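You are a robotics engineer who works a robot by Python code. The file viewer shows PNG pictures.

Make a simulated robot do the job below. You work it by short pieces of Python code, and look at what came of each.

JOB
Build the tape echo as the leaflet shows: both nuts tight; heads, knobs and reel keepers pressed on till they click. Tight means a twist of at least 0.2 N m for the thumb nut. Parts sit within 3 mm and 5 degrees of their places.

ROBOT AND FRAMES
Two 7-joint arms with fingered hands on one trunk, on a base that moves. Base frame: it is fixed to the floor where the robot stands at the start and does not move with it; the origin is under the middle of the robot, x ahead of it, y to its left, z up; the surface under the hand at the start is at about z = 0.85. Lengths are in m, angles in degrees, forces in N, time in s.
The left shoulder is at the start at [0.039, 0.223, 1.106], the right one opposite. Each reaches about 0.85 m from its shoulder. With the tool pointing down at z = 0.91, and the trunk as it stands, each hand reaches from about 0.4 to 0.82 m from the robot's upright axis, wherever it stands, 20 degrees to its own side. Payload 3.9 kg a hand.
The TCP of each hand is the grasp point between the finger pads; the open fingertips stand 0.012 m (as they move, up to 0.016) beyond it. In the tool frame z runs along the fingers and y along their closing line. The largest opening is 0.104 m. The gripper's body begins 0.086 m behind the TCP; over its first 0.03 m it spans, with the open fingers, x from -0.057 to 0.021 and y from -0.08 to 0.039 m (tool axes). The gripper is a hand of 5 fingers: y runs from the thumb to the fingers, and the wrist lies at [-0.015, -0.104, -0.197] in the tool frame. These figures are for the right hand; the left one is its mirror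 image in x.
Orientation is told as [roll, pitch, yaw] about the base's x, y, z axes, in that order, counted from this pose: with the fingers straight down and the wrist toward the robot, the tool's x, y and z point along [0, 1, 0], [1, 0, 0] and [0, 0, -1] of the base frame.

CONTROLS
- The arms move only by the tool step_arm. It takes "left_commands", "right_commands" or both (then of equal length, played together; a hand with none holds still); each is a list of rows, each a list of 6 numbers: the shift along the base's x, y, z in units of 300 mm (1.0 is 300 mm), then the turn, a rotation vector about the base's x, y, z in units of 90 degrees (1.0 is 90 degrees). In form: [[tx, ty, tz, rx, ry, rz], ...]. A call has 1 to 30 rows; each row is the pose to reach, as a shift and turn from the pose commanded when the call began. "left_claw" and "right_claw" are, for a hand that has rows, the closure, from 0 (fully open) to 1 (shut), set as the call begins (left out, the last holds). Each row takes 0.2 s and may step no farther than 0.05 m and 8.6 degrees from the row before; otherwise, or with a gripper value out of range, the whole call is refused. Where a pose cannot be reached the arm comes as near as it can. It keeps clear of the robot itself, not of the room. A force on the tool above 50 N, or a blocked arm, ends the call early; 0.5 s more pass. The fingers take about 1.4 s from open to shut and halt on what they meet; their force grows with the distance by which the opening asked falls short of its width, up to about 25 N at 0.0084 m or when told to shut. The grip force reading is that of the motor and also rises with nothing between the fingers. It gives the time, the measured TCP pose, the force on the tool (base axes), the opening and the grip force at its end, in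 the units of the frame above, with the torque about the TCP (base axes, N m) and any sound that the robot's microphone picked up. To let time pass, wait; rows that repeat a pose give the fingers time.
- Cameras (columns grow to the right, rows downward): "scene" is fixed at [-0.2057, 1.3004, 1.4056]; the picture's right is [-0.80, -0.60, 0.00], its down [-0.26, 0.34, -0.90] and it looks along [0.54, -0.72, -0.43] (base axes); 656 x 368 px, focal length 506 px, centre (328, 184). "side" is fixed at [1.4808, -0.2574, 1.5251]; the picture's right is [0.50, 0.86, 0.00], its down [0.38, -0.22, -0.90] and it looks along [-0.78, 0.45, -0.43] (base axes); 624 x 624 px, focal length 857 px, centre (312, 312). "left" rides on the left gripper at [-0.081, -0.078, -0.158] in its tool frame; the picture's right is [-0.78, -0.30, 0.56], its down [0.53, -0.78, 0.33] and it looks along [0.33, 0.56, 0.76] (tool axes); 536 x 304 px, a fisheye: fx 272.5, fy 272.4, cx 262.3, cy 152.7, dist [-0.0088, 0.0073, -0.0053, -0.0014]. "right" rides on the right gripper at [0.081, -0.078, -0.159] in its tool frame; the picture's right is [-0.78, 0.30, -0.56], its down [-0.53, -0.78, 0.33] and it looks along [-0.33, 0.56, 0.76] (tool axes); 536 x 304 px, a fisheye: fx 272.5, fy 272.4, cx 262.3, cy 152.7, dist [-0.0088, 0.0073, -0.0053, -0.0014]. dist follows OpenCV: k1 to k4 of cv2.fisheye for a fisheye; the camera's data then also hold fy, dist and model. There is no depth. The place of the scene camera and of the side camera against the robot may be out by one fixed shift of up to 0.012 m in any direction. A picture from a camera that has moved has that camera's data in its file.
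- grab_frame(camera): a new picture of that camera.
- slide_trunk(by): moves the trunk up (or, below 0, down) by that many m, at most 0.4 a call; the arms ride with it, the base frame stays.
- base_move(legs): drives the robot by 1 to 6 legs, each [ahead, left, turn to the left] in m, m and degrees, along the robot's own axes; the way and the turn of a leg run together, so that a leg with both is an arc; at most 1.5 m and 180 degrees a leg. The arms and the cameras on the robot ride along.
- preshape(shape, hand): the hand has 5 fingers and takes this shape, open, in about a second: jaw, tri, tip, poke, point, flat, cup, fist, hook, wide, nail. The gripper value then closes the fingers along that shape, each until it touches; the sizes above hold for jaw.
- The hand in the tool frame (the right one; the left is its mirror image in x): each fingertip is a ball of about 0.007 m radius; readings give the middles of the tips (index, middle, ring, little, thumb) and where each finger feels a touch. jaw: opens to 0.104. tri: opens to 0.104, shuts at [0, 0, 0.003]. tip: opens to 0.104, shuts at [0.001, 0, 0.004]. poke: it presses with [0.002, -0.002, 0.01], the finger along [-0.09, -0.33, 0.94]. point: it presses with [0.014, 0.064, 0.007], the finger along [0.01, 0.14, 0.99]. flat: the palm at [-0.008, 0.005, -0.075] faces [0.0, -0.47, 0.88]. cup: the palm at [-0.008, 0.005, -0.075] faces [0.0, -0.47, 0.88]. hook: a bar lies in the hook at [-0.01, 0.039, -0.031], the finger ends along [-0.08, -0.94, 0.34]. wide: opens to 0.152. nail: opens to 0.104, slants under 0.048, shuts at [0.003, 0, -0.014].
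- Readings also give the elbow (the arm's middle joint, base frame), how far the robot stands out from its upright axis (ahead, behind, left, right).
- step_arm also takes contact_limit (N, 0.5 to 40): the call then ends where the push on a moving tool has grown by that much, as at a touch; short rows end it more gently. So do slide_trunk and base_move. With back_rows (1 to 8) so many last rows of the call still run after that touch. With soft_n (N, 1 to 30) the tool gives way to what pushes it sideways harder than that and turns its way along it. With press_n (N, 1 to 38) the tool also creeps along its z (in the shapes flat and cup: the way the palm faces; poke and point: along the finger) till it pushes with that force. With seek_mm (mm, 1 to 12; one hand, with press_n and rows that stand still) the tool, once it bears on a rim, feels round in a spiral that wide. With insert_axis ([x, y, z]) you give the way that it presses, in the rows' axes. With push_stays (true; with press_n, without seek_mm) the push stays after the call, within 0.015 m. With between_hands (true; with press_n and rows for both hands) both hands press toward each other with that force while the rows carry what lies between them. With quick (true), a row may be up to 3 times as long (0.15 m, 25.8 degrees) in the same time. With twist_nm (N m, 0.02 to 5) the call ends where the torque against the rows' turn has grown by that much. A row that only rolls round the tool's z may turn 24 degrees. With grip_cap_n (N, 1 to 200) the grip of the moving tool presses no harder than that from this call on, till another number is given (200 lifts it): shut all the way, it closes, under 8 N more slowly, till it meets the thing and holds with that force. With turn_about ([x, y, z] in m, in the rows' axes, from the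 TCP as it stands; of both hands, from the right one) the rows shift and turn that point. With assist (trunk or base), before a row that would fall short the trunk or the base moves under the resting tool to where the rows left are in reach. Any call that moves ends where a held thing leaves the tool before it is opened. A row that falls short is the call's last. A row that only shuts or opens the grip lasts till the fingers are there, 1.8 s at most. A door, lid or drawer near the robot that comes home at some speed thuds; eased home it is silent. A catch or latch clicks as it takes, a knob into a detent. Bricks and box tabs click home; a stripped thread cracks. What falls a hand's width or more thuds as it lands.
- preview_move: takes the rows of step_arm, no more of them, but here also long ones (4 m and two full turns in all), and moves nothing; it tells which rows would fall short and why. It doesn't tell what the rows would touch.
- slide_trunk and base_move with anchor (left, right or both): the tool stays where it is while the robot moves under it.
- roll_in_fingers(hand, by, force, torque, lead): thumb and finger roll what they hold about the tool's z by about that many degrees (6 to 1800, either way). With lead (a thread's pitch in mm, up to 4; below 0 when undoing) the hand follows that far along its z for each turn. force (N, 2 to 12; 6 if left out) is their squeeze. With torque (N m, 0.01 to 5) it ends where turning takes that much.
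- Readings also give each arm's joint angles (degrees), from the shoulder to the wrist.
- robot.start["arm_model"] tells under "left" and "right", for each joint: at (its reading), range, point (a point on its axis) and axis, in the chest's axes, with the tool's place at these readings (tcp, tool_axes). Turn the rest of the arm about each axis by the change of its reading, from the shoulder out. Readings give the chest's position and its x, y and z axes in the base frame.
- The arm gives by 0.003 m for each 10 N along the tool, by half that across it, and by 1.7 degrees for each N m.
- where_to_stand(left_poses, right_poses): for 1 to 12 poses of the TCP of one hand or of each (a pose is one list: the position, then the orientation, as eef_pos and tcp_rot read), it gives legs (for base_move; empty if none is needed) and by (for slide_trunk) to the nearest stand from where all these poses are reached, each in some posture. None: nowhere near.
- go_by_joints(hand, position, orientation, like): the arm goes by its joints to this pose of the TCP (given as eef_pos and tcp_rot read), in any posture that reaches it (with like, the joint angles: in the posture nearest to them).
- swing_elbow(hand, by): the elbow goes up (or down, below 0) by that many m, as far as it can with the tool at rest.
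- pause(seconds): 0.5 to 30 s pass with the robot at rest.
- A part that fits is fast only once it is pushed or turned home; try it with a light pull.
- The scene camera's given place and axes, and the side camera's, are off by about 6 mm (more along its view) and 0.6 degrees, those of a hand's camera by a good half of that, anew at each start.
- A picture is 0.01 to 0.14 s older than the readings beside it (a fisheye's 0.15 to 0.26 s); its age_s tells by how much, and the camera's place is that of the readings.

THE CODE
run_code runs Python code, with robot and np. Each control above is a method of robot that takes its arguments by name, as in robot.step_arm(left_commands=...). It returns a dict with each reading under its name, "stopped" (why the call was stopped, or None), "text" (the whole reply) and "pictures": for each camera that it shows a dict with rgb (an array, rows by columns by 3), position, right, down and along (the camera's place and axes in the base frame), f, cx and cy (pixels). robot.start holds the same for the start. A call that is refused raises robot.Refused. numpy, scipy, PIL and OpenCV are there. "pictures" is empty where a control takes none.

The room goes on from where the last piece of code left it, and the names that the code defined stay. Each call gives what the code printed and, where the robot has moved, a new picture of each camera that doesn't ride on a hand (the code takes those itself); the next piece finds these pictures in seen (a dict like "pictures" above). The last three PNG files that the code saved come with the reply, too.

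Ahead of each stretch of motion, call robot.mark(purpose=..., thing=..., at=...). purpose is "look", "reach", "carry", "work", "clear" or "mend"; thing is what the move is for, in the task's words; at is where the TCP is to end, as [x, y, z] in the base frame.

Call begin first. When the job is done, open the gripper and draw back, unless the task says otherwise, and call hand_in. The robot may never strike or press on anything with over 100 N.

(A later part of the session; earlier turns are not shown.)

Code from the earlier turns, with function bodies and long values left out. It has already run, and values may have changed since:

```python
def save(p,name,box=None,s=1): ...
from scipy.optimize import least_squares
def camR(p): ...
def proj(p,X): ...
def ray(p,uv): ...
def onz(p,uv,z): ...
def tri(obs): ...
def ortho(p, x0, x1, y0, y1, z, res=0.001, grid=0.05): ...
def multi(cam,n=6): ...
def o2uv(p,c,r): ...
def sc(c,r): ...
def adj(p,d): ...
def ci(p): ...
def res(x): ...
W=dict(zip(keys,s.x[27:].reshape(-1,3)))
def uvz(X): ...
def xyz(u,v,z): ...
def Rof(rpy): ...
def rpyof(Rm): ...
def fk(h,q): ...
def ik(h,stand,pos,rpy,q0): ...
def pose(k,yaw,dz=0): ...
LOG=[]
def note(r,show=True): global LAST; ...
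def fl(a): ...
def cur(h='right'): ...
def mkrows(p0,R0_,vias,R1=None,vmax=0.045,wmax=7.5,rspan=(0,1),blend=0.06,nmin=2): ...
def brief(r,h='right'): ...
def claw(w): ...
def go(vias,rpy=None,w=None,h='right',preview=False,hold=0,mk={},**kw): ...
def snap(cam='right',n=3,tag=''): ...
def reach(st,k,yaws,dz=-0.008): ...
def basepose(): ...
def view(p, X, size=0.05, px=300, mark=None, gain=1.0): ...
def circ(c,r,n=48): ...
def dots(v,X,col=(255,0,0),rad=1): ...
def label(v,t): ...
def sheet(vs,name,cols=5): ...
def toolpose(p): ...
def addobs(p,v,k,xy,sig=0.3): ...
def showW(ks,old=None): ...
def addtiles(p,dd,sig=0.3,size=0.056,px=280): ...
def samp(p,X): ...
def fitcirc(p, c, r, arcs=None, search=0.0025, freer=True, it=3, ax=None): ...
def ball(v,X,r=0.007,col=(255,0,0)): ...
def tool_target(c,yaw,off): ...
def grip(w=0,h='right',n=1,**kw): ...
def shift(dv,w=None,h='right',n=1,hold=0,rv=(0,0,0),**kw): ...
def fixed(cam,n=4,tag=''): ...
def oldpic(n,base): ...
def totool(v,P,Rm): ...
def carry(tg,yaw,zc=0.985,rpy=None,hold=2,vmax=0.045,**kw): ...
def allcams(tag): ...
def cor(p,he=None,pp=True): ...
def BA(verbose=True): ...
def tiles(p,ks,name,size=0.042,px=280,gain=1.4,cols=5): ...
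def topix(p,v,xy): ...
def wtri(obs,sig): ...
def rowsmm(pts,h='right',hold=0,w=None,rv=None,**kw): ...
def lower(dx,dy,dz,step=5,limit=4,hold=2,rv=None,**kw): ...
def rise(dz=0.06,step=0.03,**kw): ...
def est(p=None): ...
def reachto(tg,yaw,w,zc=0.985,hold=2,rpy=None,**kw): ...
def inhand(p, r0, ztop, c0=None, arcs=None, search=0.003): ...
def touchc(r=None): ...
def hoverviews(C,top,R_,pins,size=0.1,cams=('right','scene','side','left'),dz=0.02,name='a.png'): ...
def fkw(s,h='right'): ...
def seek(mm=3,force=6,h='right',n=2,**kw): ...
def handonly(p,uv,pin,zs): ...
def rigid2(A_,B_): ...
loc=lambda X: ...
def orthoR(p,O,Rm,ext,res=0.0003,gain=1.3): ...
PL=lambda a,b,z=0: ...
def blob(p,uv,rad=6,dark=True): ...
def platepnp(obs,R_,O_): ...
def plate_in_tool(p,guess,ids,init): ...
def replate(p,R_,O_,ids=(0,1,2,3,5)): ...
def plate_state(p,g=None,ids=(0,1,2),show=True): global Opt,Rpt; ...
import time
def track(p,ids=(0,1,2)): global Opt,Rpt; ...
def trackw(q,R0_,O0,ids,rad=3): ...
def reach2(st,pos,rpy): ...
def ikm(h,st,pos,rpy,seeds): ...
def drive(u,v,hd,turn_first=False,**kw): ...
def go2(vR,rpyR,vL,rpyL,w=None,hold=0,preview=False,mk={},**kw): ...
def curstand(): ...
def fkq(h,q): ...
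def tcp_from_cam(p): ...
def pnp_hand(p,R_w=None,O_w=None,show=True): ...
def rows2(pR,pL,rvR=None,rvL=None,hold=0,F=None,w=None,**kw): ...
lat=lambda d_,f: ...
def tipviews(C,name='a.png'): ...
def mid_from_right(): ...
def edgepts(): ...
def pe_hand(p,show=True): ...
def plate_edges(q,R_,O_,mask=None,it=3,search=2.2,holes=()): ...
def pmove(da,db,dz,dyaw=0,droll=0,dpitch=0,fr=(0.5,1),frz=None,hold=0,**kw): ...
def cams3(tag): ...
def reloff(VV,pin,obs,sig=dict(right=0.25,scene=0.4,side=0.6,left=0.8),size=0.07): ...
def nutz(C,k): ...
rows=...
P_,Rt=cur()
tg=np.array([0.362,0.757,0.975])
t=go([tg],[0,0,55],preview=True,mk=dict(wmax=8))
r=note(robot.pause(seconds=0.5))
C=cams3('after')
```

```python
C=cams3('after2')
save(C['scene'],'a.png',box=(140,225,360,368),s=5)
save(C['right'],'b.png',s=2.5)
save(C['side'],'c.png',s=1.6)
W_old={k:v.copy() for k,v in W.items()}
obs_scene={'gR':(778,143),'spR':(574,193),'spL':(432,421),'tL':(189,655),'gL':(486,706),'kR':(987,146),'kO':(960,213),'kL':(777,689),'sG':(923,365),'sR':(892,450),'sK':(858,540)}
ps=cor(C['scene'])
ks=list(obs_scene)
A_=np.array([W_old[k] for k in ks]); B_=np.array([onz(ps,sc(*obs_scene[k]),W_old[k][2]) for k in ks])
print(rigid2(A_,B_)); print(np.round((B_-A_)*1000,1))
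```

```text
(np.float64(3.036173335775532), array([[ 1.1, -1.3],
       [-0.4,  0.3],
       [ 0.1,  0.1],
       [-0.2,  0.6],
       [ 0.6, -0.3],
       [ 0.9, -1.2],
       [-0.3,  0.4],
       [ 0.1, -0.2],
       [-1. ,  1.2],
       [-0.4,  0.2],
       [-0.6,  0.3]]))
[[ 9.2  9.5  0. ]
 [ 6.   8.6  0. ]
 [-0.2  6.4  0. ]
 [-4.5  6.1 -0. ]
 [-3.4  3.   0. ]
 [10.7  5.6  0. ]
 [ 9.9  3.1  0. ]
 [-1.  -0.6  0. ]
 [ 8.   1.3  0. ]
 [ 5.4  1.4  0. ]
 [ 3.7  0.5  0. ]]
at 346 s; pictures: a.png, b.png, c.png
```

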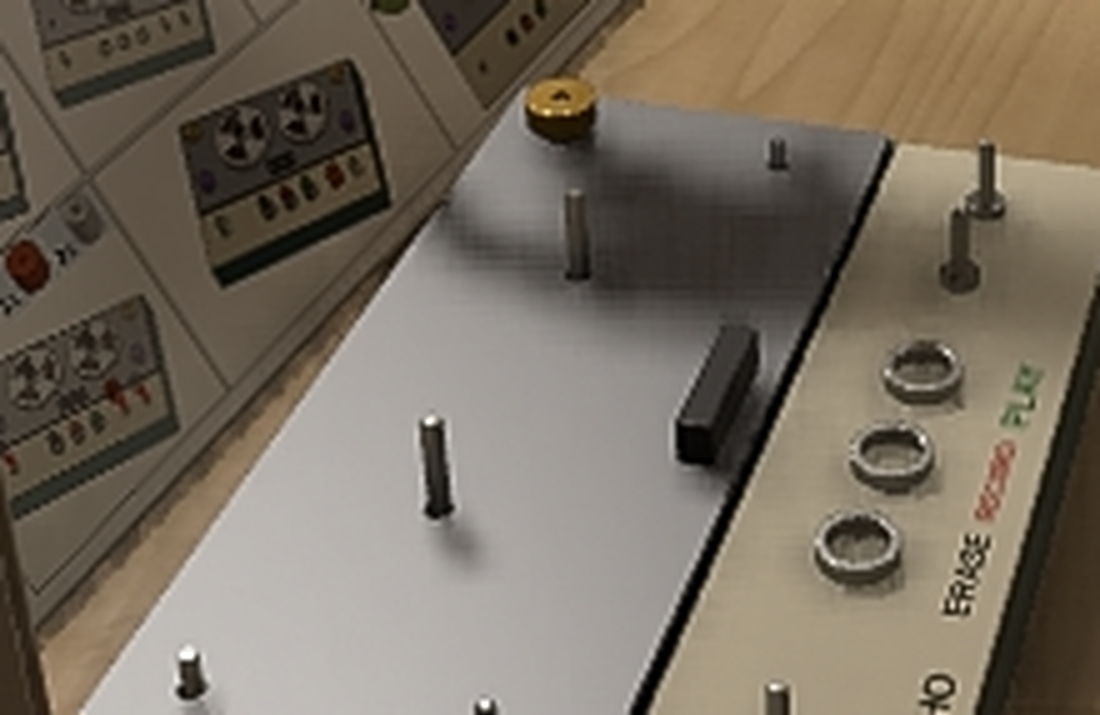

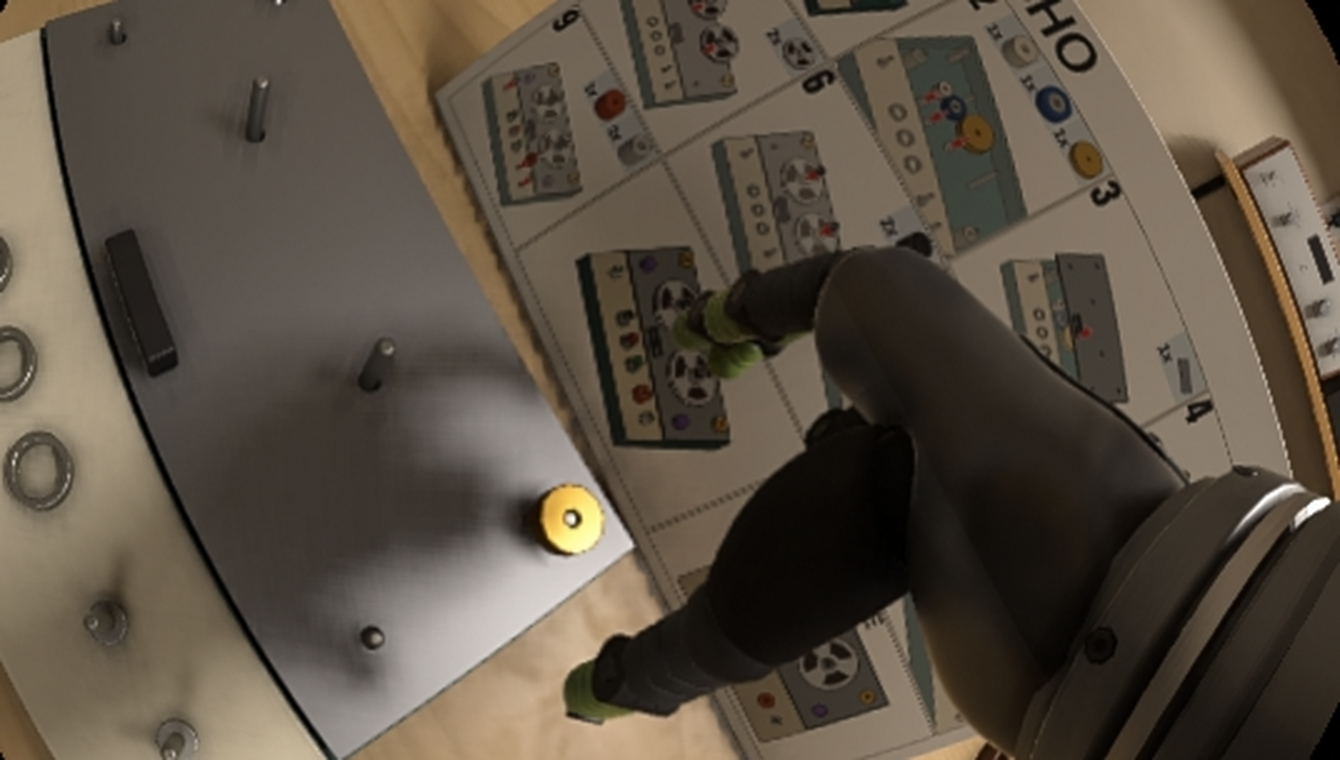

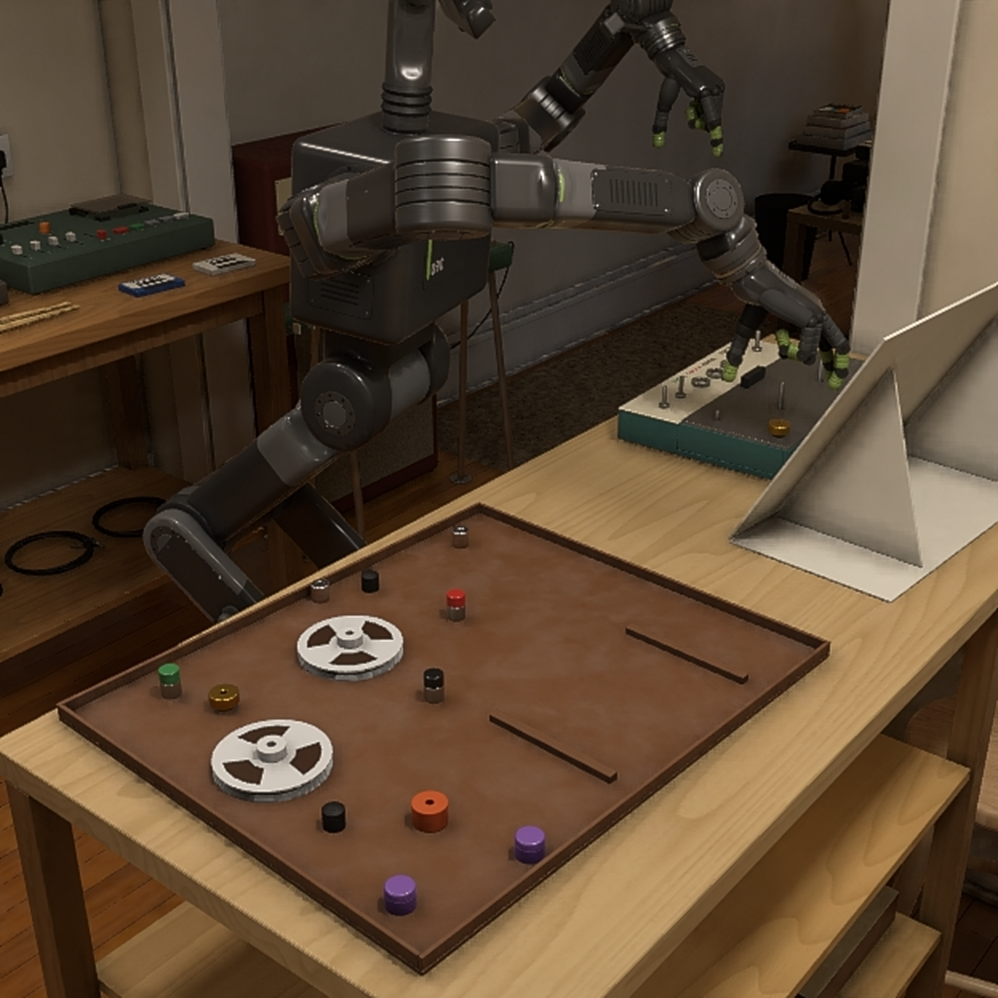

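```python
CASE=['cFR','cMR','cBR','kR','kO','sG','sR','sK','kL','gR','tR','spR','spL','aF','aB','aW','gL','tL','aWc','aBc','aFc','gLc','gRc','kLc','kOc','kRc']
c0=np.mean([W_old[k][:2] for k in ('tL','tR','kL','kR')],0)
def moved(k,x,W0=W_old):
    th=np.radians(x[2]); R2=np.array([[np.cos(th),-np.sin(th)],[np.sin(th),np.cos(th)]])
    return np.r_[c0+R2@(W0[k][:2]-c0)+x[:2]/1000,W0[k][2]]
obs_r={'gR':(371,637),'spR':(385,347),'spL':(261,83),'gL':(117,25),'sG':(38,471),'kO':(96,622),'kR':(171,750)}
pr=cor(C['right'])
rc=lambda c,r:np.array([(c+.5)/2.5-.5,(r+.5)/2.5-.5])
def fit(use):
    def f(x):
        e=[]
        if 's' in use: e+=[(proj(ps,moved(k,x))-sc(*obs_scene[k]))/0.3 for k in obs_scene]
        if 'r' in use: e+=[(proj(pr,moved(k,x))-rc(*obs_r[k]))/0.8 for k in obs_r]
        return np.concatenate(e)
    o=least_squares(f,[0,0,0]); return o
for use in ('s','r','sr'):
    o=fit(use); print(use,np.round(o.x,2),np.round(o.fun,1))
x=fit('sr').x
print(moved('tR',x), onz(ps,sc(561,96),0.9137), onz(pr,rc(572,519),0.9137))
print(est(C['right']),cur()[0],tcp_from_cam(C['right'])[0])
```

```text
s [3.76 5.57 3.06] [-0.1 -1.9  0.1  0.5 -0.3 -0.1 -0.6  0.9 -0.3 -1.3 -0.1 -1.8  0.   0.4
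  0.2 -0.6  0.2  1.9  0.4  0.4  0.7  0.8]
r [4.12 5.43 3.18] [ 3.3  0.2  1.1 -1.   0.5 -1.4 -0.8 -1.5 -0.4 -0.6 -2.8 -0.2 -0.6  2.7]
sr [3.91 5.51 3.1 ] [-0.4 -2.1 -0.1  0.3 -0.3 -0.3 -0.5  0.9 -0.2 -1.5 -0.4 -2.  -0.3  0.2
  0.3 -1.  -0.   1.6  0.2  0.1  0.6  0.5  2.7  0.3  0.7 -1.   0.3 -1.5
 -0.8 -1.7 -0.8 -0.8 -3.4 -0.4 -1.3  2.5]
[0.36326384 0.75981767 0.91226216] [0.36467141 0.75756682 0.9137    ] [0.36281663 0.75942666 0.9137    ]
[0.36184191 0.75685898 0.9733639 ] [0.3623 0.7574 0.9743] [0.36138382 0.75631796 0.9724278 ]
at 346 s; pictures: none, as the robot has not moved
```

```python
for k in CASE: W[k]=moved(k,x)
for k in ('tL','tR','spL','spR','gL','gR','sK','sR','sG','kL','kO','kR'): print(k,np.round(W[k],4),np.round(uvz(W[k]),4))
for r in LOG[-14:]:
    ex=[ln for ln in r['text'].split('\n') if ln.split(':')[0] not in robot.start and ln.strip()]
    print(r['clock'],r['stopped'],r['right_eef_pos'],r['right_tcp_rot'],r['right_ft_force'],r['right_wrist_torque'],r['right_grip_width'],r['right_gripper_force'],r['right_shape'])
    for e in ex: print('     ',e)
```

```text
tL [0.2506 1.0116 0.9123] [0.5815 0.8649 0.9123]
tR [0.3633 0.7598 0.9123] [0.6012 0.5898 0.9123]
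spL [0.2501 0.9236 0.9328] [0.5509 0.7823 0.9328]
spR [0.2973 0.8179 0.9327] [0.5591 0.6669 0.9327]
gL [0.1769 0.975  0.9107] [0.4997 0.8557 0.9107]
gR [0.2869 0.7289 0.9107] [0.5189 0.5869 0.9107]
sK [0.1439 0.8618 0.9015] [0.4299 0.7606 0.9015]
sR [0.1601 0.8255 0.9015] [0.4328 0.721  0.9015]
sG [0.1764 0.7891 0.9015] [0.4356 0.6811 0.9015]
kL [0.1115 0.9348 0.9236] [0.4245 0.8403 0.9236]
kO [0.198  0.7408 0.9235] [0.4394 0.6284 0.9235]
kR [0.2154 0.7021 0.9236] [0.4425 0.5861 0.9236]
170.0 None [0.5202, 0.2762, 0.8672] [0.1, -0.3, -25.1] [0.5, -0.2, 1.4] [-0.02, -0.08, -0.01] 0.0435 0.0 tip
      left_mean force: [-0.28, -0.06, -0.17]
      right_mean force: [-0.02, 0.19, 1.85]
      right_touch: [[0.0034, 0.0307, 0.0128], -, -, -, -]
      right joints allow a turn about the tool's z of: [120.0, -40.0]
172.3 None [0.5206, 0.2787, 0.8674] [0.1, -0.3, -25.1] [0.7, 0.3, 1.2] [-0.04, -0.05, 0.0] 0.0179 12.0 tip
      left_mean force: [-0.14, -0.1, -0.01]
      right_mean force: [0.09, -0.05, 1.21]
      right_touch: [[0.0004, 0.0115, 0.0048], -, -, -, [0.0, -0.0125, 0.0032]]
      right joints allow a turn about the tool's z of: [120.0, -40.0]
178.1 None [0.3532, 0.7484, 0.9429] [-0.1, 0.2, 40.0] [0.5, -0.1, -1.2] [0.0, -0.01, 0.03] 0.0179 12.5 tip
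      left_mean force: [0.21, -0.09, -0.13]
      right_mean force: [0.13, 0.03, -0.47]
      right_touch: [[0.0001, 0.0109, 0.0035], -, -, -, [0.0002, -0.0122, 0.0024]]
      right joints allow a turn about the tool's z of: [140.0, -30.0]
180.1 stopped in row 7 (right hand): the force on the tool changed by as much as was asked; the commanded pose now lies on the row's line, as far along as the tool got [0.3553, 0.7469, 0.9234] [-0.2, 0.2, 40.0] [0.4, 0.6, -0.7] [0.03, -0.03, 0.02] 0.018 11.8 tip
      right_touch: [[0.0001, 0.0115, 0.0041], -, -, -, [-0.0001, -0.0115, 0.0031]]
      right joints allow a turn about the tool's z of: [140.0, -30.0]
      stopped in row 7 (right hand): the force on the tool changed by as much as was asked; the commanded pose now lies on the row's line, as far along as the tool got
181.6 None [0.356, 0.7479, 0.917] [-0.2, 0.2, 40.0] [1.5, 1.1, -0.6] [0.01, -0.01, 0.0] 0.018 11.8 tip
      left_mean force: [-0.15, -0.27, 0.11]
      right_mean force: [0.24, 0.54, -0.2]
      right_still pressing with: 3
      right_touch: [[0.0004, 0.0115, 0.0048], -, -, -, [-0.0001, -0.0122, 0.0028]]
      right joints allow a turn about the tool's z of: [140.0, -30.0]
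182.8 None [0.3542, 0.7473, 0.9156] [-0.2, 0.1, 40.0] [1.7, 1.3, 1.2] [0.0, -0.03, -0.01] 0.018 12.6 tip
      left_mean force: [-0.13, -0.03, -0.14]
      right_mean force: [1.19, 1.11, 0.12]
      right_still pressing with: 3
      right_touch: [[0.0005, 0.0121, 0.0037], -, -, -, [0.0, -0.012, 0.0027]]
213.0 None [0.3547, 0.7473, 0.9127] [-0.2, 0.1, 40.0] [0.5, -0.1, 1.7] [0.03, -0.01, 0.0] 0.025 0.0 tip
      right_still pressing with: 3
      right_touch: [[0.0083, 0.0207, 0.0115], -, -, -, -]
      fingers rolled: 543.0
      strokes: 15
213.7 None [0.3546, 0.7477, 0.9129] [-0.2, 0.2, 40.0] [-0.5, -0.3, 0.2] [0.01, -0.03, 0.0] 0.0272 0.2 tip
      right joints allow a turn about the tool's z of: [140.0, -30.0]
275.0 None [0.3544, 0.7476, 0.913] [-0.2, 0.2, 40.0] [0.1, 0.0, 0.4] [0.03, 0.02, -0.01] 0.0287 0.0 tip
      left_mean force: [-0.07, 0.0, -0.08]
      right_mean force: [0.52, 0.2, 0.0]
      fingers rolled: 1132.0
      strokes: 30
323.8 it turns too hard, or the strokes slip, at about 0.20 N m [0.3405, 0.7242, 0.9148] [0.3, 0.3, -112.3] [-11.1, -18.0, 5.6] [0.12, -0.06, 0.02] 0.0372 0.1 tip
      left_mean force: [-0.01, 0.02, 0.05]
      right_mean force: [-5.57, -10.61, 1.8]
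      right_touch: [-, -, -, -, [0.0016, -0.0304, -0.0004]]
      fingers rolled: 339.0
      strokes: 6
325.1 None [0.3375, 0.7204, 0.9626] [0.2, 0.6, -112.3] [-0.4, -0.2, 0.2] [-0.02, 0.0, -0.02] 0.037 0.0 tip
      right joints allow a turn about the tool's z of: [160.0, -190.0]
330.4 None [0.3623, 0.7571, 0.9744] [0.4, -0.1, 55.0] [0.6, -1.0, 0.0] [0.02, 0.0, 0.02] 0.0342 0.0 tip
      right joints allow a turn about the tool's z of: [140.0, -20.0]
331.3 None [0.3623, 0.7574, 0.9743] [0.4, 0.0, 55.0] [1.4, 0.3, 0.7] [-0.01, 0.02, -0.01] 0.0926 0.1 tri
332.1 None [0.3623, 0.7574, 0.9743] [0.4, 0.0, 55.0] [-0.3, 0.6, -1.1] [0.0, 0.0, 0.0] 0.0956 0.2 tri
      left_mean force: [0.06, -0.27, -0.43]
      right_mean force: [-0.05, 0.28, 0.1]
at 346 s; pictures: none, as the robot has not moved
```

```python
nA=np.array([0.3634,0.7595,0.9137])
tg=tool_target(np.r_[nA[:2],0.9140],55,[0.0005,0.001,0])
robot.mark(purpose='reach',thing='right thumb nut',at=fl(tg))
d=(tg-cur()[0])*1000; print(d)
r=rowsmm([[d[0]*f,d[1]*f,d[2]*g] for f,g in [(0.3,0.1),(0.6,0.28),(1,0.5),(1,0.7),(1,0.85),(1,0.95),(1,1)]],hold=3,w=0.042,rv=[[-0.3,0,0]]*7)
print(r['right_fingertips'],r.get('right_touch'))
C=cams3('nutA_around')
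vs=[]
for c in ('right','scene','side'):
    v=view(cor(C[c]),nA,0.08,460,gain=1.5); dots(v,circ(nA,0.0127,24)); dots(v,cur()[0],(0,255,255),1.5); vs.append(v)
sheet(vs,'a.png',3)
t,v=inhand(C['right'],0.0127,0.9137,nA); save(v,'b.png')
```

```text
[  0.93599959   0.99405974 -60.3       ]
t 348.2 stopped: None | pos [0.3635, 0.7582, 0.9133] rot [0.2, 0.2, 55.0] F [-0.3, 0.5, -0.1] T [0.01, 0.0, 0.01] w 0.0422 g 0.0
   extra {'left_mean force': [-0.03, 0.0, -0.36], 'right_mean force': [0.39, -0.21, -0.01], "right joints allow a turn about the tool's z of": [150.0, -20.0]}
   moved [  1.2   0.8 -61. ]
[[0.0083, 0.0279, 0.0037], [-0.0094, 0.0281, 0.0035], [-0.0242, -0.0061, -0.0558], [-0.0368, -0.0077, -0.062], [0.0002, -0.0294, 0.0029]] None
top centre [0.3646 0.7595 0.9137] r 12.80 e 0.06 in tool [-0.3  3.5 -0.7]
at 348 s; pictures: scene, side, a.png, b.png
```

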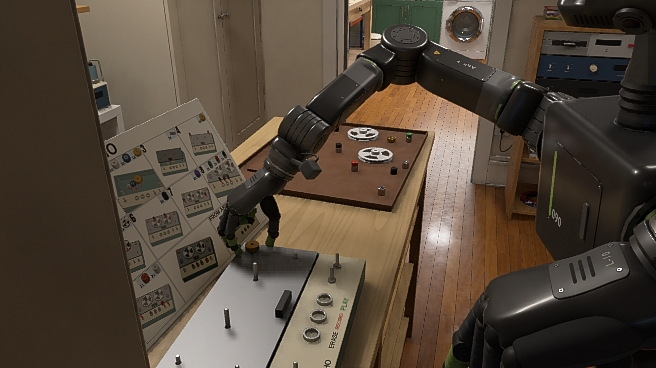

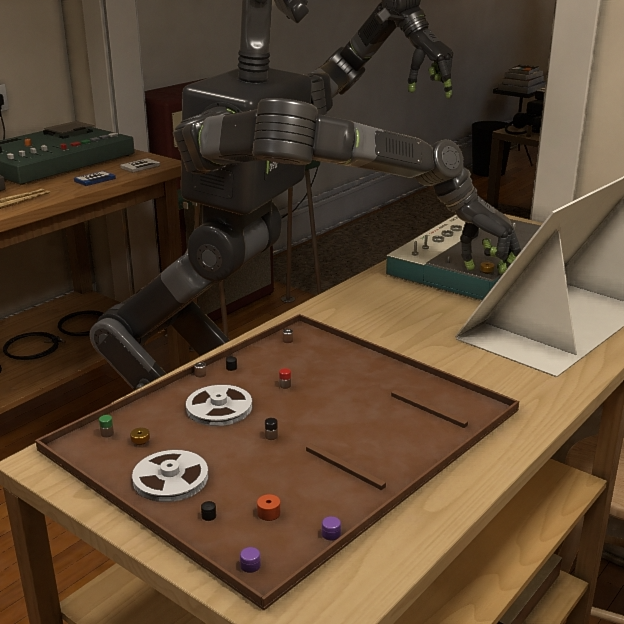

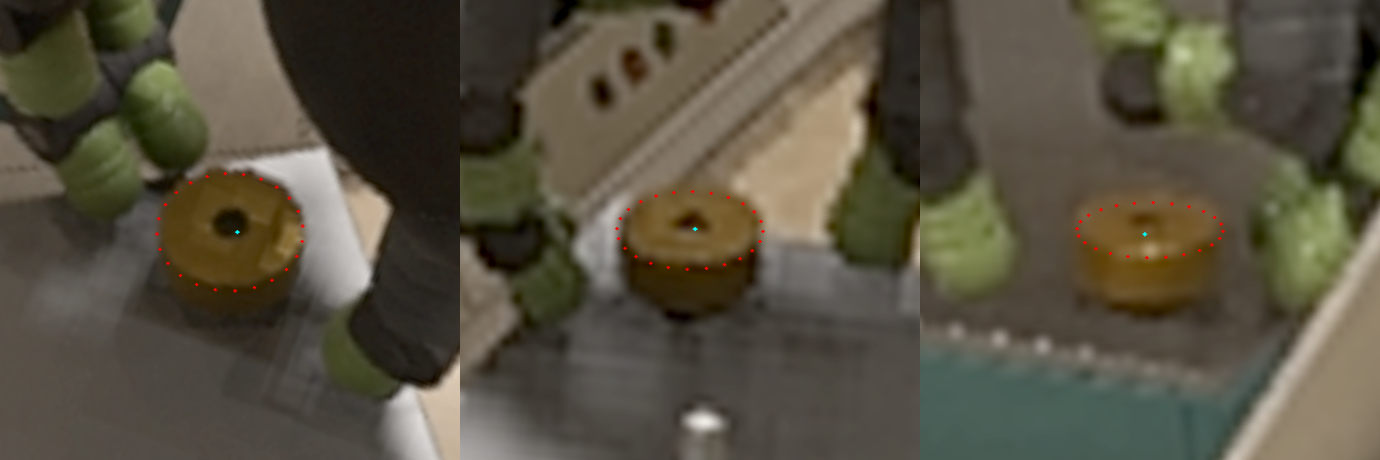

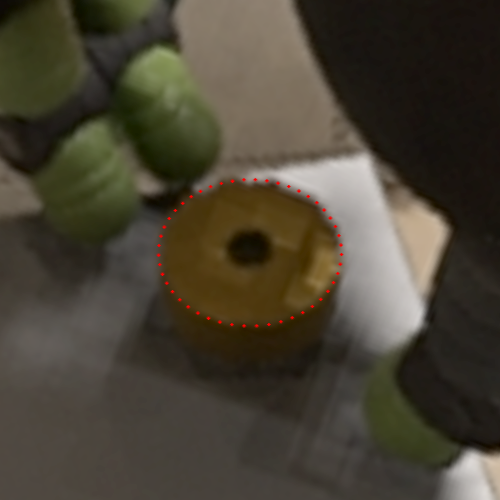

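```python
robot.mark(purpose='work',thing='right thumb nut',at=fl(cur()[0]))
dy=Rof([0,0,55])@np.array([0,1.5,0])
r=rowsmm([dy],hold=5,w=0,grip_cap_n=18)
print(r['right_fingertips'],r.get('right_touch'),touchc(r))
```

```text
t 349.9 stopped: None | pos [0.365, 0.7581, 0.913] rot [0.2, 0.2, 54.8] F [1.0, 0.7, -0.4] T [0.03, 0.02, -0.03] w 0.0173 g 12.3
   extra {'left_mean force': [0.3, 0.16, 0.09], 'right_mean force': [0.45, 0.63, 0.23], 'right_touch': [[0.0068, 0.0127, 0.004], [-0.0061, 0.0121, 0.004], None, None, [-0.0004, -0.0112, 0.0036]], "right joints allow a turn about the tool's z of": [150.0, -20.0]}
   moved [ 1.5 -0.1 -0.3]
[[0.0104, 0.0165, 0.0037], [-0.0091, 0.0155, 0.0045], [-0.0253, -0.0071, -0.059], [-0.0363, -0.0079, -0.0651], [0.001, -0.0166, 0.0034]] [[0.0068, 0.0127, 0.004], [-0.0061, 0.0121, 0.004], None, None, [-0.0004, -0.0112, 0.0036]] [ 0.9  1.5 12.7  3.9]
at 350 s; pictures: scene, side
```

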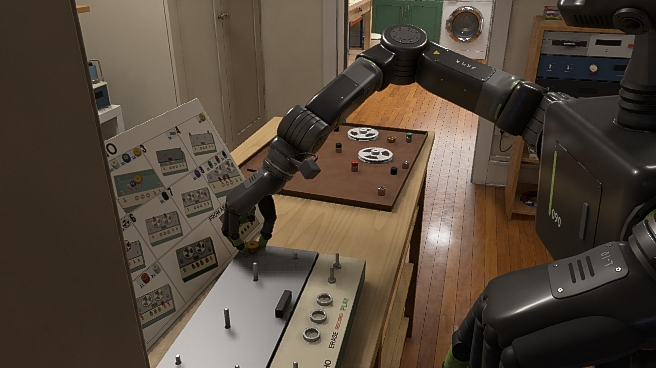

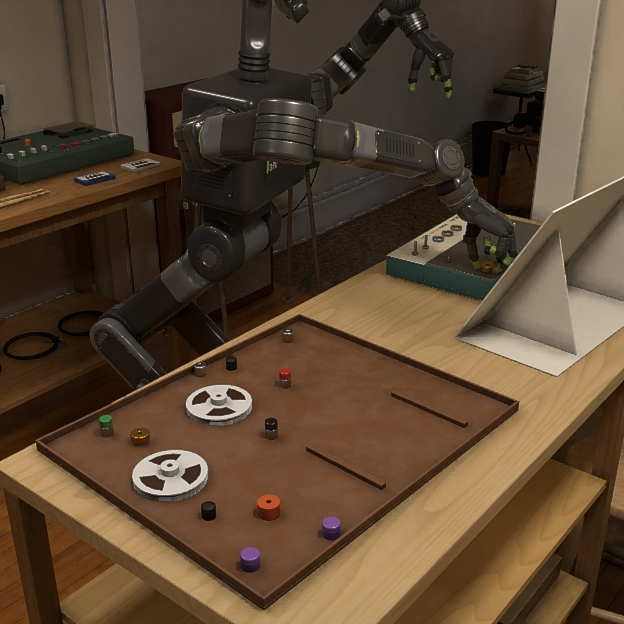

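```python
def twist(deg,step=2.5,nm=0.3,hold=2,c=(0.0009,0.0015,0),**kw):
    n=int(np.ceil(abs(deg)/step)); rows=[[0,0,0,0,0,float(-deg*(i+1)/n/90)] for i in range(n)]; rows+=[rows[-1]]*hold
    ta=fl(cur()[1]@np.array(c))
    r=note(robot.step_arm(right_commands=rows,twist_nm=nm,turn_about=ta,**kw)); brief(r); print('   tips',r['right_fingertips'],touchc(r)); return r
r=twist(20)
```

```text
t 352.6 stopped: None | pos [0.3646, 0.7584, 0.9128] rot [0.0, 0.1, 35.1] F [1.7, -0.9, 0.0] T [0.05, -0.03, 0.13] w 0.0165 g 18.0
   extra {'left_mean force': [-0.05, -0.05, -0.07], 'right_mean force': [1.64, -0.29, 0.15], 'right_touch': [[0.0085, 0.0117, 0.0039], [-0.0057, 0.0117, 0.0034], None, None, [-0.0007, -0.0105, 0.0023]], "right joints allow a turn about the tool's z of": [130.0, -40.0]}
   tips [[0.0089, 0.0164, 0.0048], [-0.0079, 0.0141, 0.0043], [-0.0247, -0.004, -0.0644], [-0.0373, -0.0056, -0.0696], [-0.002, -0.016, 0.0022]] [ 1.4  1.6 12.3  3.2]
at 353 s; pictures: scene, side
```

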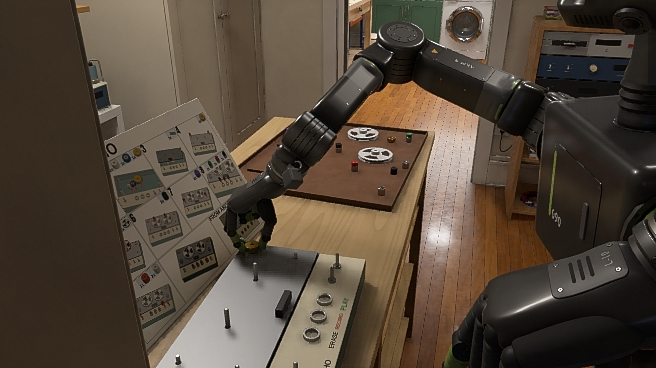

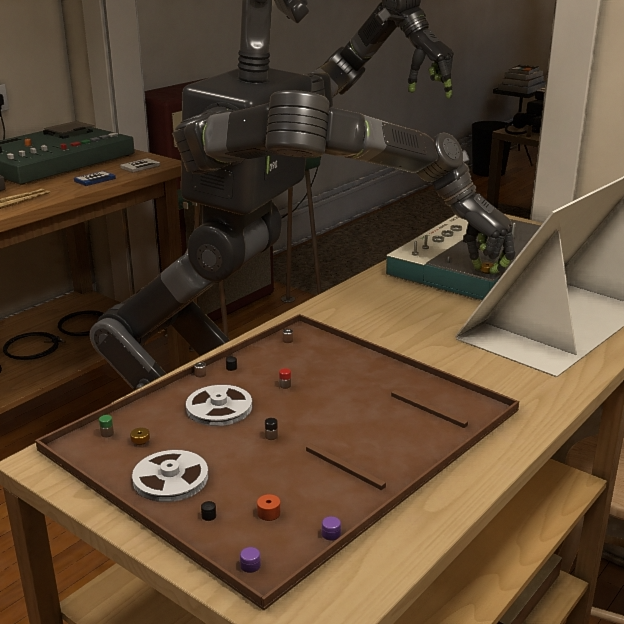

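```python
def tq(n=6):
    T=[];F=[];Tp=[]
    for i in range(n):
        r=robot.grab_frame(camera='right')
        if 'right_wrist_torque' not in r: print(r.keys()); return
        T.append(r['right_wrist_torque']);F.append(r['right_ft_force']);Tp.append(r['right_fingertips'])
    print('T',np.round(np.mean(T,0),3),np.round(np.std(T,0),3),'F',np.round(np.mean(F,0),2)); print(np.round(np.mean(Tp,0)*1000,1)[[0,1,4]].tolist()); return np.mean(T,0)
tq()
C2=cams3('nutA_tw20')
vs=[]
for CC in (C,C2):
  for c in ('right','scene','side'):
    v=view(cor(CC[c]),nA,0.06,460,gain=1.7); vs.append(v)
sheet(vs,'a.png',3)
```

```text
dict_keys(['stopped', 'text', 'taken', 'pictures'])
at 353 s; pictures: a.png
```

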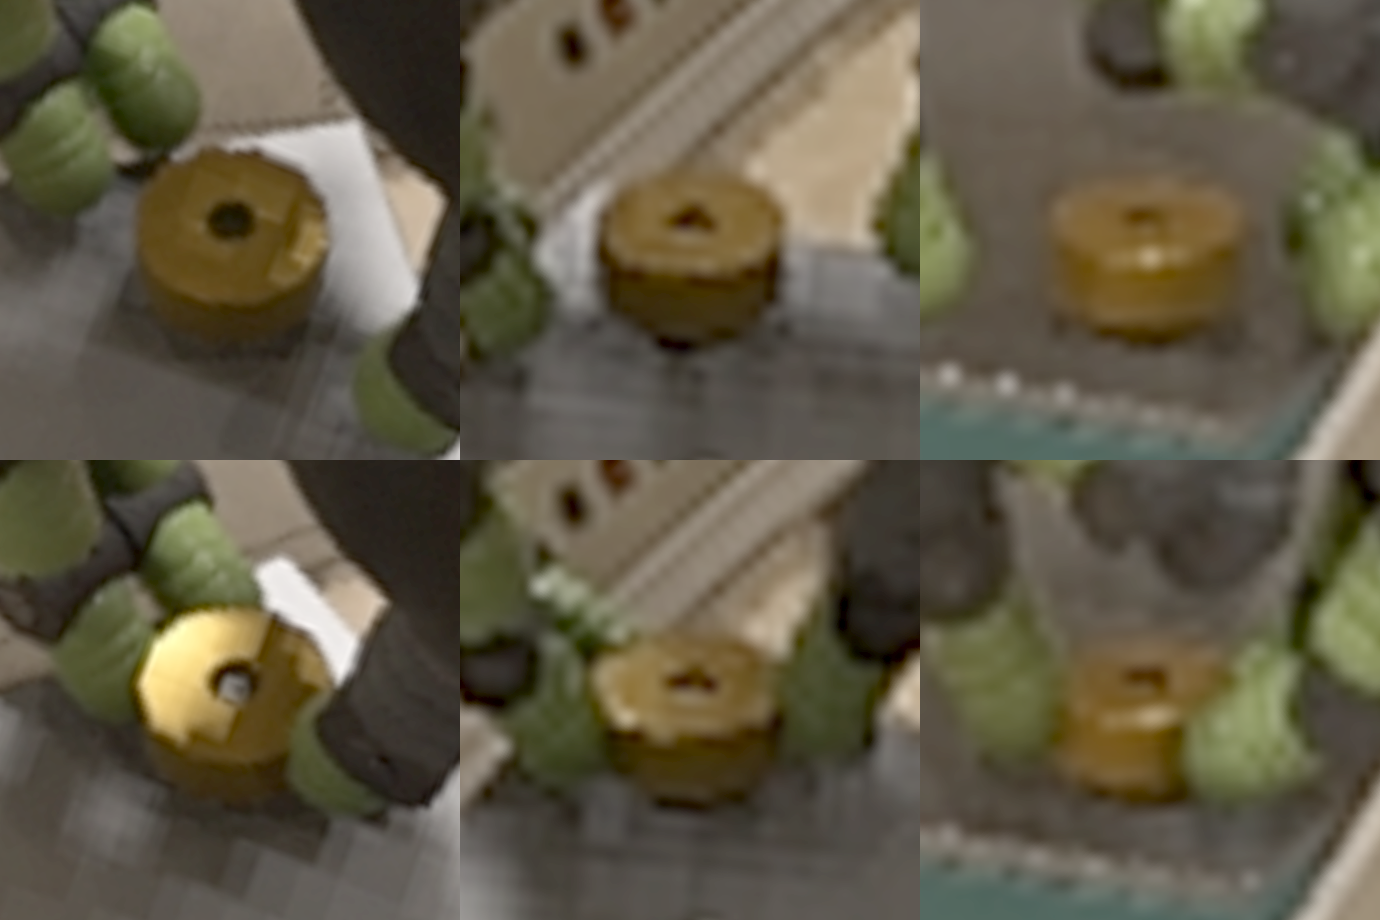

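```python
r=twist(20,nm=0.18)
```

```text
t 355.9 stopped: None | pos [0.3649, 0.7569, 0.9134] rot [-0.2, 0.3, 15.6] F [2.1, -4.6, 2.2] T [0.06, 0.0, 0.28] w 0.0155 g 18.6
   extra {'left_mean force': [-0.17, -0.16, -0.09], 'right_mean force': [1.85, -5.54, 0.49], 'right_touch': [[0.0075, 0.0126, 0.0052], [-0.0052, 0.0092, 0.0021], None, None, [-0.0003, -0.011, 0.0019]], "right joints allow a turn about the tool's z of": [110.0, -60.0]}
   tips [[0.0089, 0.0164, 0.0048], [-0.0103, 0.0121, 0.0022], [-0.0247, -0.004, -0.0644], [-0.0373, -0.0056, -0.0696], [-0.0023, -0.015, 0.0024]] [ 3.9  0.7 12.4  3.1]
at 356 s; pictures: scene, side
```

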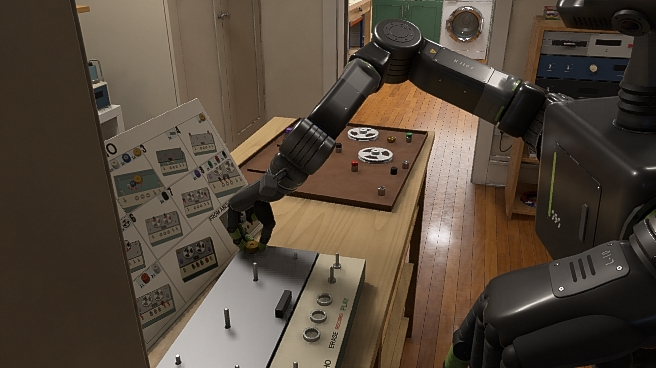

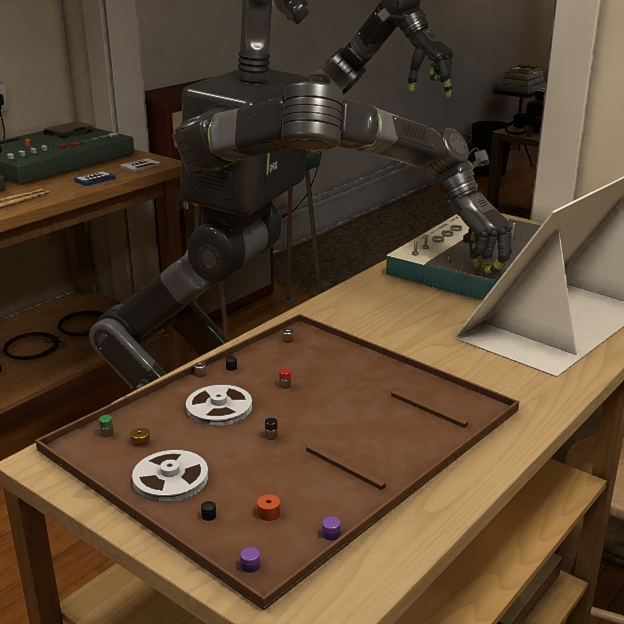

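```python
p=cur()[0]
robot.mark(purpose='clear',thing='right thumb nut',at=fl(p+[-0.015,-0.015,0.07]))
r=rowsmm([[0,0,0],[0,0,0],[0,0,1],[0,0,10],[-4,-4,35],[-15,-15,70]],w=0.045)
print(curstand())
tg=tool_target(np.r_[W['nutB'][:2],0.8685],-30,[0.0,0,0])
for yaw in (-40,-30,-20): print(yaw,reach2(curstand(),tg,[0,0,yaw]))
for yaw in (40,50,60,70): print(yaw,reach2(curstand(),W['tL'],[0,0,yaw]))
p0=cur()[0]
go([np.r_[tg[:2],0.985],tg+[0,0,0.03]],[0,0,-30],preview=True,mk=dict(rspan=(0.03,0.85),blend=0.06))
```

```text
t 360.1 stopped: None | pos [0.3488, 0.7447, 0.983] rot [0.0, 0.4, 14.9] F [1.0, 0.2, 0.8] T [-0.02, -0.04, 0.01] w 0.0451 g 0.0
   extra {"right joints allow a turn about the tool's z of": [110.0, -60.0]}
   moved [-16.1 -12.2  69.6]
(np.float64(0.011321394110965907), np.float64(0.5544662623058181), np.float64(35.2))
-40 ([68.0, 105.0, -80.0, 77.0, -112.0, 53.0, -118.0], np.float64(0.0), 42)
-30 ([65.0, 107.0, -80.0, 76.0, -105.0, 45.0, -131.0], np.float64(0.0), 40)
-20 ([64.0, 108.0, -80.0, 74.0, -94.0, 39.0, -148.0], np.float64(0.0), 24)
40 ([99.0, -15.0, -98.0, 42.0, -113.0, 66.0, -120.0], np.float64(0.0), 8)
50 ([99.0, -12.0, -97.0, 45.0, -110.0, 61.0, -130.0], np.float64(0.0), 11)
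60 ([99.0, -10.0, -96.0, 46.0, -105.0, 56.0, -142.0], np.float64(0.0), 13)
70 ([98.0, -9.0, -94.0, 45.0, -99.0, 54.0, -156.0], np.float64(0.0), 14)
21 rows; every row is in reach
right fingertips at the last pose, as now bent (base frame): [[0.533, 0.02, 0.896], [0.524, 0.005, 0.896], [0.484, 0.009, 0.955], [0.478, 0.0, 0.961], [0.476, 0.042, 0.896]]
at 360 s; pictures: scene, side
```

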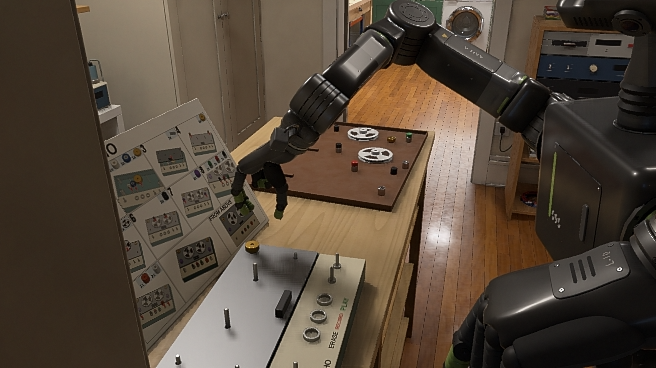

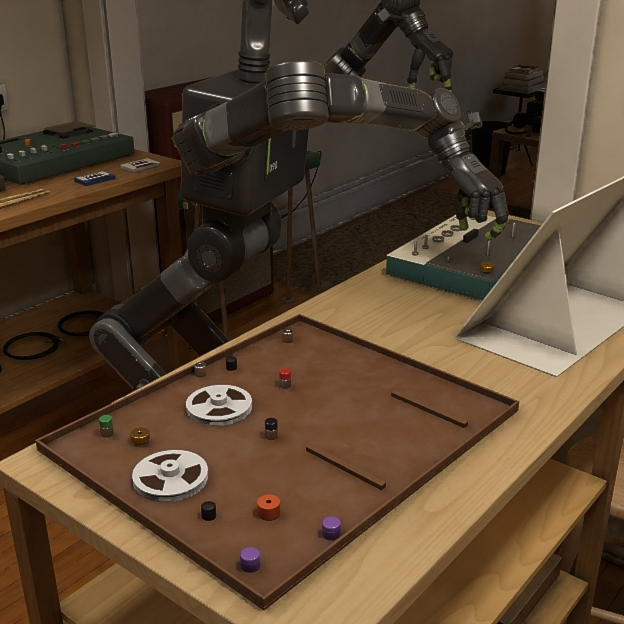

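```python
tg=np.r_[W['nutB'][:2]+[0.0005,0],0.869]
robot.mark(purpose='reach',thing='second thumb nut',at=fl(tg))
r=note(robot.preshape(shape='tip',hand='right')); brief(r)
r=reachto(tg,-30,0.042,zc=0.985,hold=4)
print(r['right_joint angles'],r['right_elbow'])
p=snap('right',3,'nutB_around'); t,v=inhand(p,0.0127,0.8686,W['nutB']); save(v,'a.png'); print(est(p))
```

```text
t 361.0 stopped: None | pos [0.3488, 0.7446, 0.9828] rot [0.0, 0.5, 14.9] F [0.0, -0.2, 0.0] T [0.01, 0.0, 0.01] w 0.0996 g 0.1
t 367.0 stopped: None | pos [0.5036, 0.0275, 0.8697] rot [0.1, -0.2, -29.7] F [0.5, 0.3, 1.2] T [0.0, 0.01, 0.05] w 0.0431 g 0.1
   extra {'left_mean force': [0.1, 0.08, 0.05], 'right_mean force': [0.09, -0.15, -0.15], "right joints allow a turn about the tool's z of": [100.0, -20.0]}
[141.5, 111.9, -119.0, 76.3, -128.8, 68.3, -145.9] [0.1051, 0.0738, 1.0227]
top centre [0.5031 0.0277 0.8686] r 12.92 e 0.09 in tool [0.9 1.4 1.2]
[0.50251997 0.02755282 0.86975231]
at 367 s; pictures: scene, side, a.png
```

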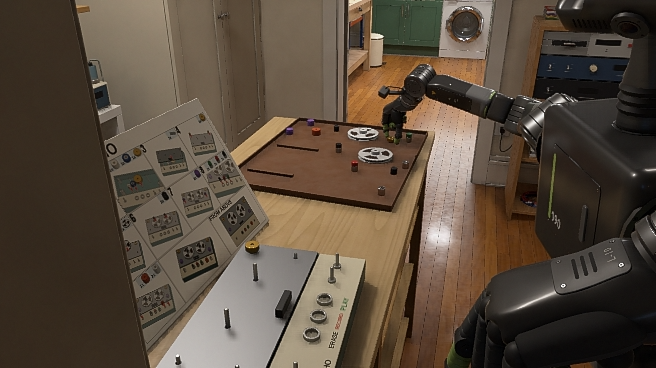

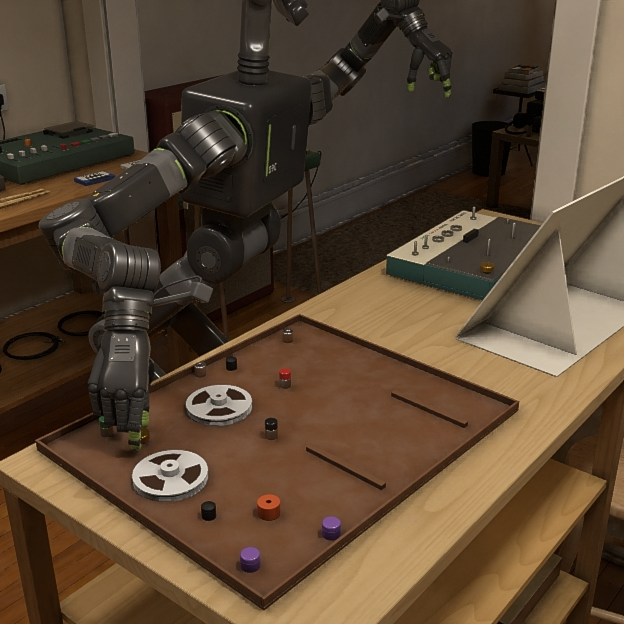

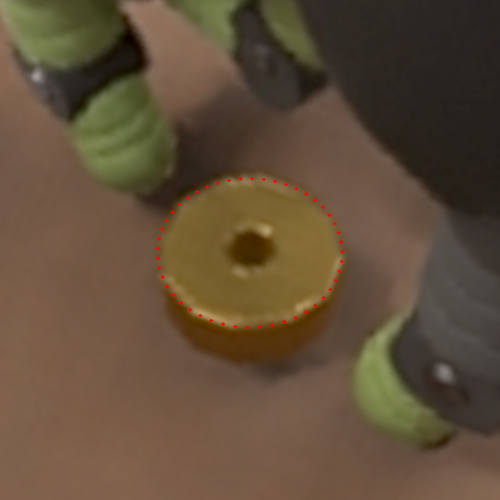

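```python
d=Rof([0,0,-30])@np.array([0.6,0.8,1.2])
r=rowsmm([d],hold=5,w=0,grip_cap_n=12); print(r['right_fingertips'],r.get('right_touch'))
p=snap('right',3,'nutB_grip'); t,v=inhand(p,0.0127,0.8686,W['nutB']); save(v,'a.png'); print(est(p))
tg=np.r_[W['tL'][:2],0.942]
p0=cur()[0]
viasB=[np.r_[p0[:2],0.99],xyz(0.52,0.55,0.995),np.r_[tg[:2],0.99],tg]
go(viasB,[0,0,55],preview=True,mk=dict(rspan=(0.08,0.88),blend=0.06,vmax=0.048))
```

```text
t 368.7 stopped: None | pos [0.5041, 0.0277, 0.8689] rot [0.1, -0.2, -29.7] F [-0.1, 0.6, -0.3] T [0.01, -0.01, 0.0] w 0.0242 g 12.5
   extra {'left_mean force': [0.07, 0.19, -0.01], 'right_mean force': [0.19, 0.25, 0.08], 'right_touch': [[-0.0003, 0.0117, 0.0029], None, None, None, [-0.0008, -0.0117, 0.0018]], "right joints allow a turn about the tool's z of": [90.0, -20.0]}
   moved [ 0.5  0.2 -0.8]
[[0.0008, 0.0167, 0.0039], [-0.0091, -0.0042, -0.0509], [-0.0248, -0.0076, -0.059], [-0.0362, -0.0075, -0.0656], [-0.0001, -0.0171, 0.0017]] [[-0.0003, 0.0117, 0.0029], None, None, None, [-0.0008, -0.0117, 0.0018]]
top centre [0.5051 0.0262 0.8686] r 12.68 e 0.09 in tool [-0.3  0.8 -1.5]
[0.50433878 0.02730276 0.86799703]
27 rows; every row is in reach
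right fingertips at the last pose, as now bent (base frame): [[0.26, 1.025, 0.939], [0.256, 1.002, 0.993], [0.267, 0.991, 1.001], [0.276, 0.984, 1.007], [0.241, 0.997, 0.94]]
at 369 s; pictures: scene, side, a.png
```

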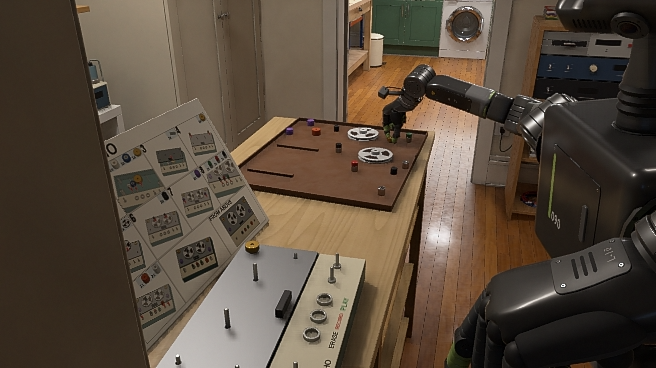

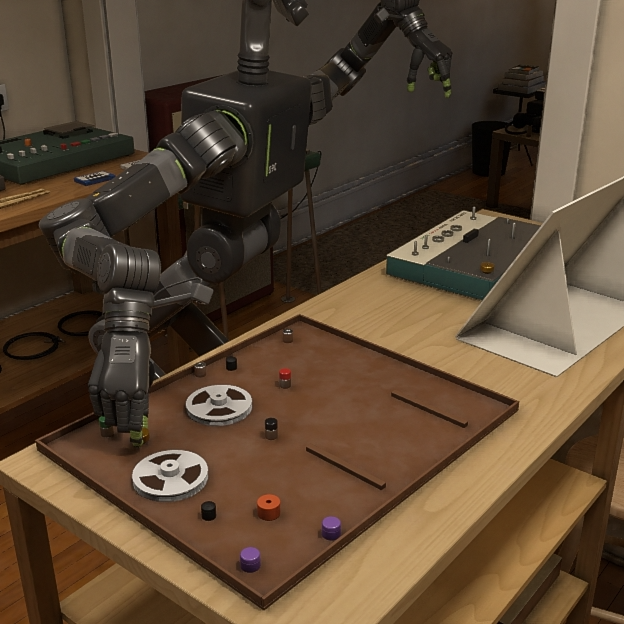

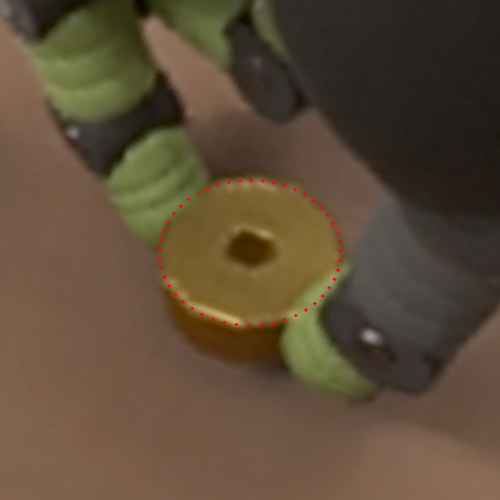

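```python
robot.mark(purpose='carry',thing='second thumb nut',at=fl(np.r_[W['tL'][:2],0.918]))
r=go(viasB,[0,0,55],hold=3,mk=dict(rspan=(0.08,0.88),blend=0.06,vmax=0.048))
print(r['right_joint angles'],r['right_elbow'],r.get('right_touch'))
time.sleep(0.4)
C=cams3('nutB_hover')
P_=est(C['right']); top=P_+cur()[1]@np.array([-0.0003,0.0003,-0.001]); print(P_,top)
VV=hoverviews(C,top,0.0127,['tL'],size=0.07,cams=('right','scene','side'),dz=0.015)
```

```text
t 375.7 stopped: None | pos [0.2511, 1.0093, 0.9423] rot [-0.2, -0.1, 54.9] F [-0.5, -0.2, -0.4] T [0.0, 0.01, -0.02] w 0.024 g 12.6
   extra {'left_mean force': [0.0, -0.01, -0.32], 'right_mean force': [0.02, -0.02, -0.44], 'right_touch': [[0.0008, 0.0125, 0.003], None, None, None, [-0.0002, -0.0101, 0.0022]], "right joints allow a turn about the tool's z of": [30.0, -20.0]}
[102.2, -9.4, -95.6, 48.2, -105.8, 61.0, -135.7] [0.197, 0.6111, 1.1395] [[0.0008, 0.0125, 0.003], None, None, None, [-0.0002, -0.0101, 0.0022]]
[0.25137736 1.00909125 0.9418023 ] [0.25179144 1.00916477 0.94280386]
at 376 s; pictures: scene, side, a.png
```

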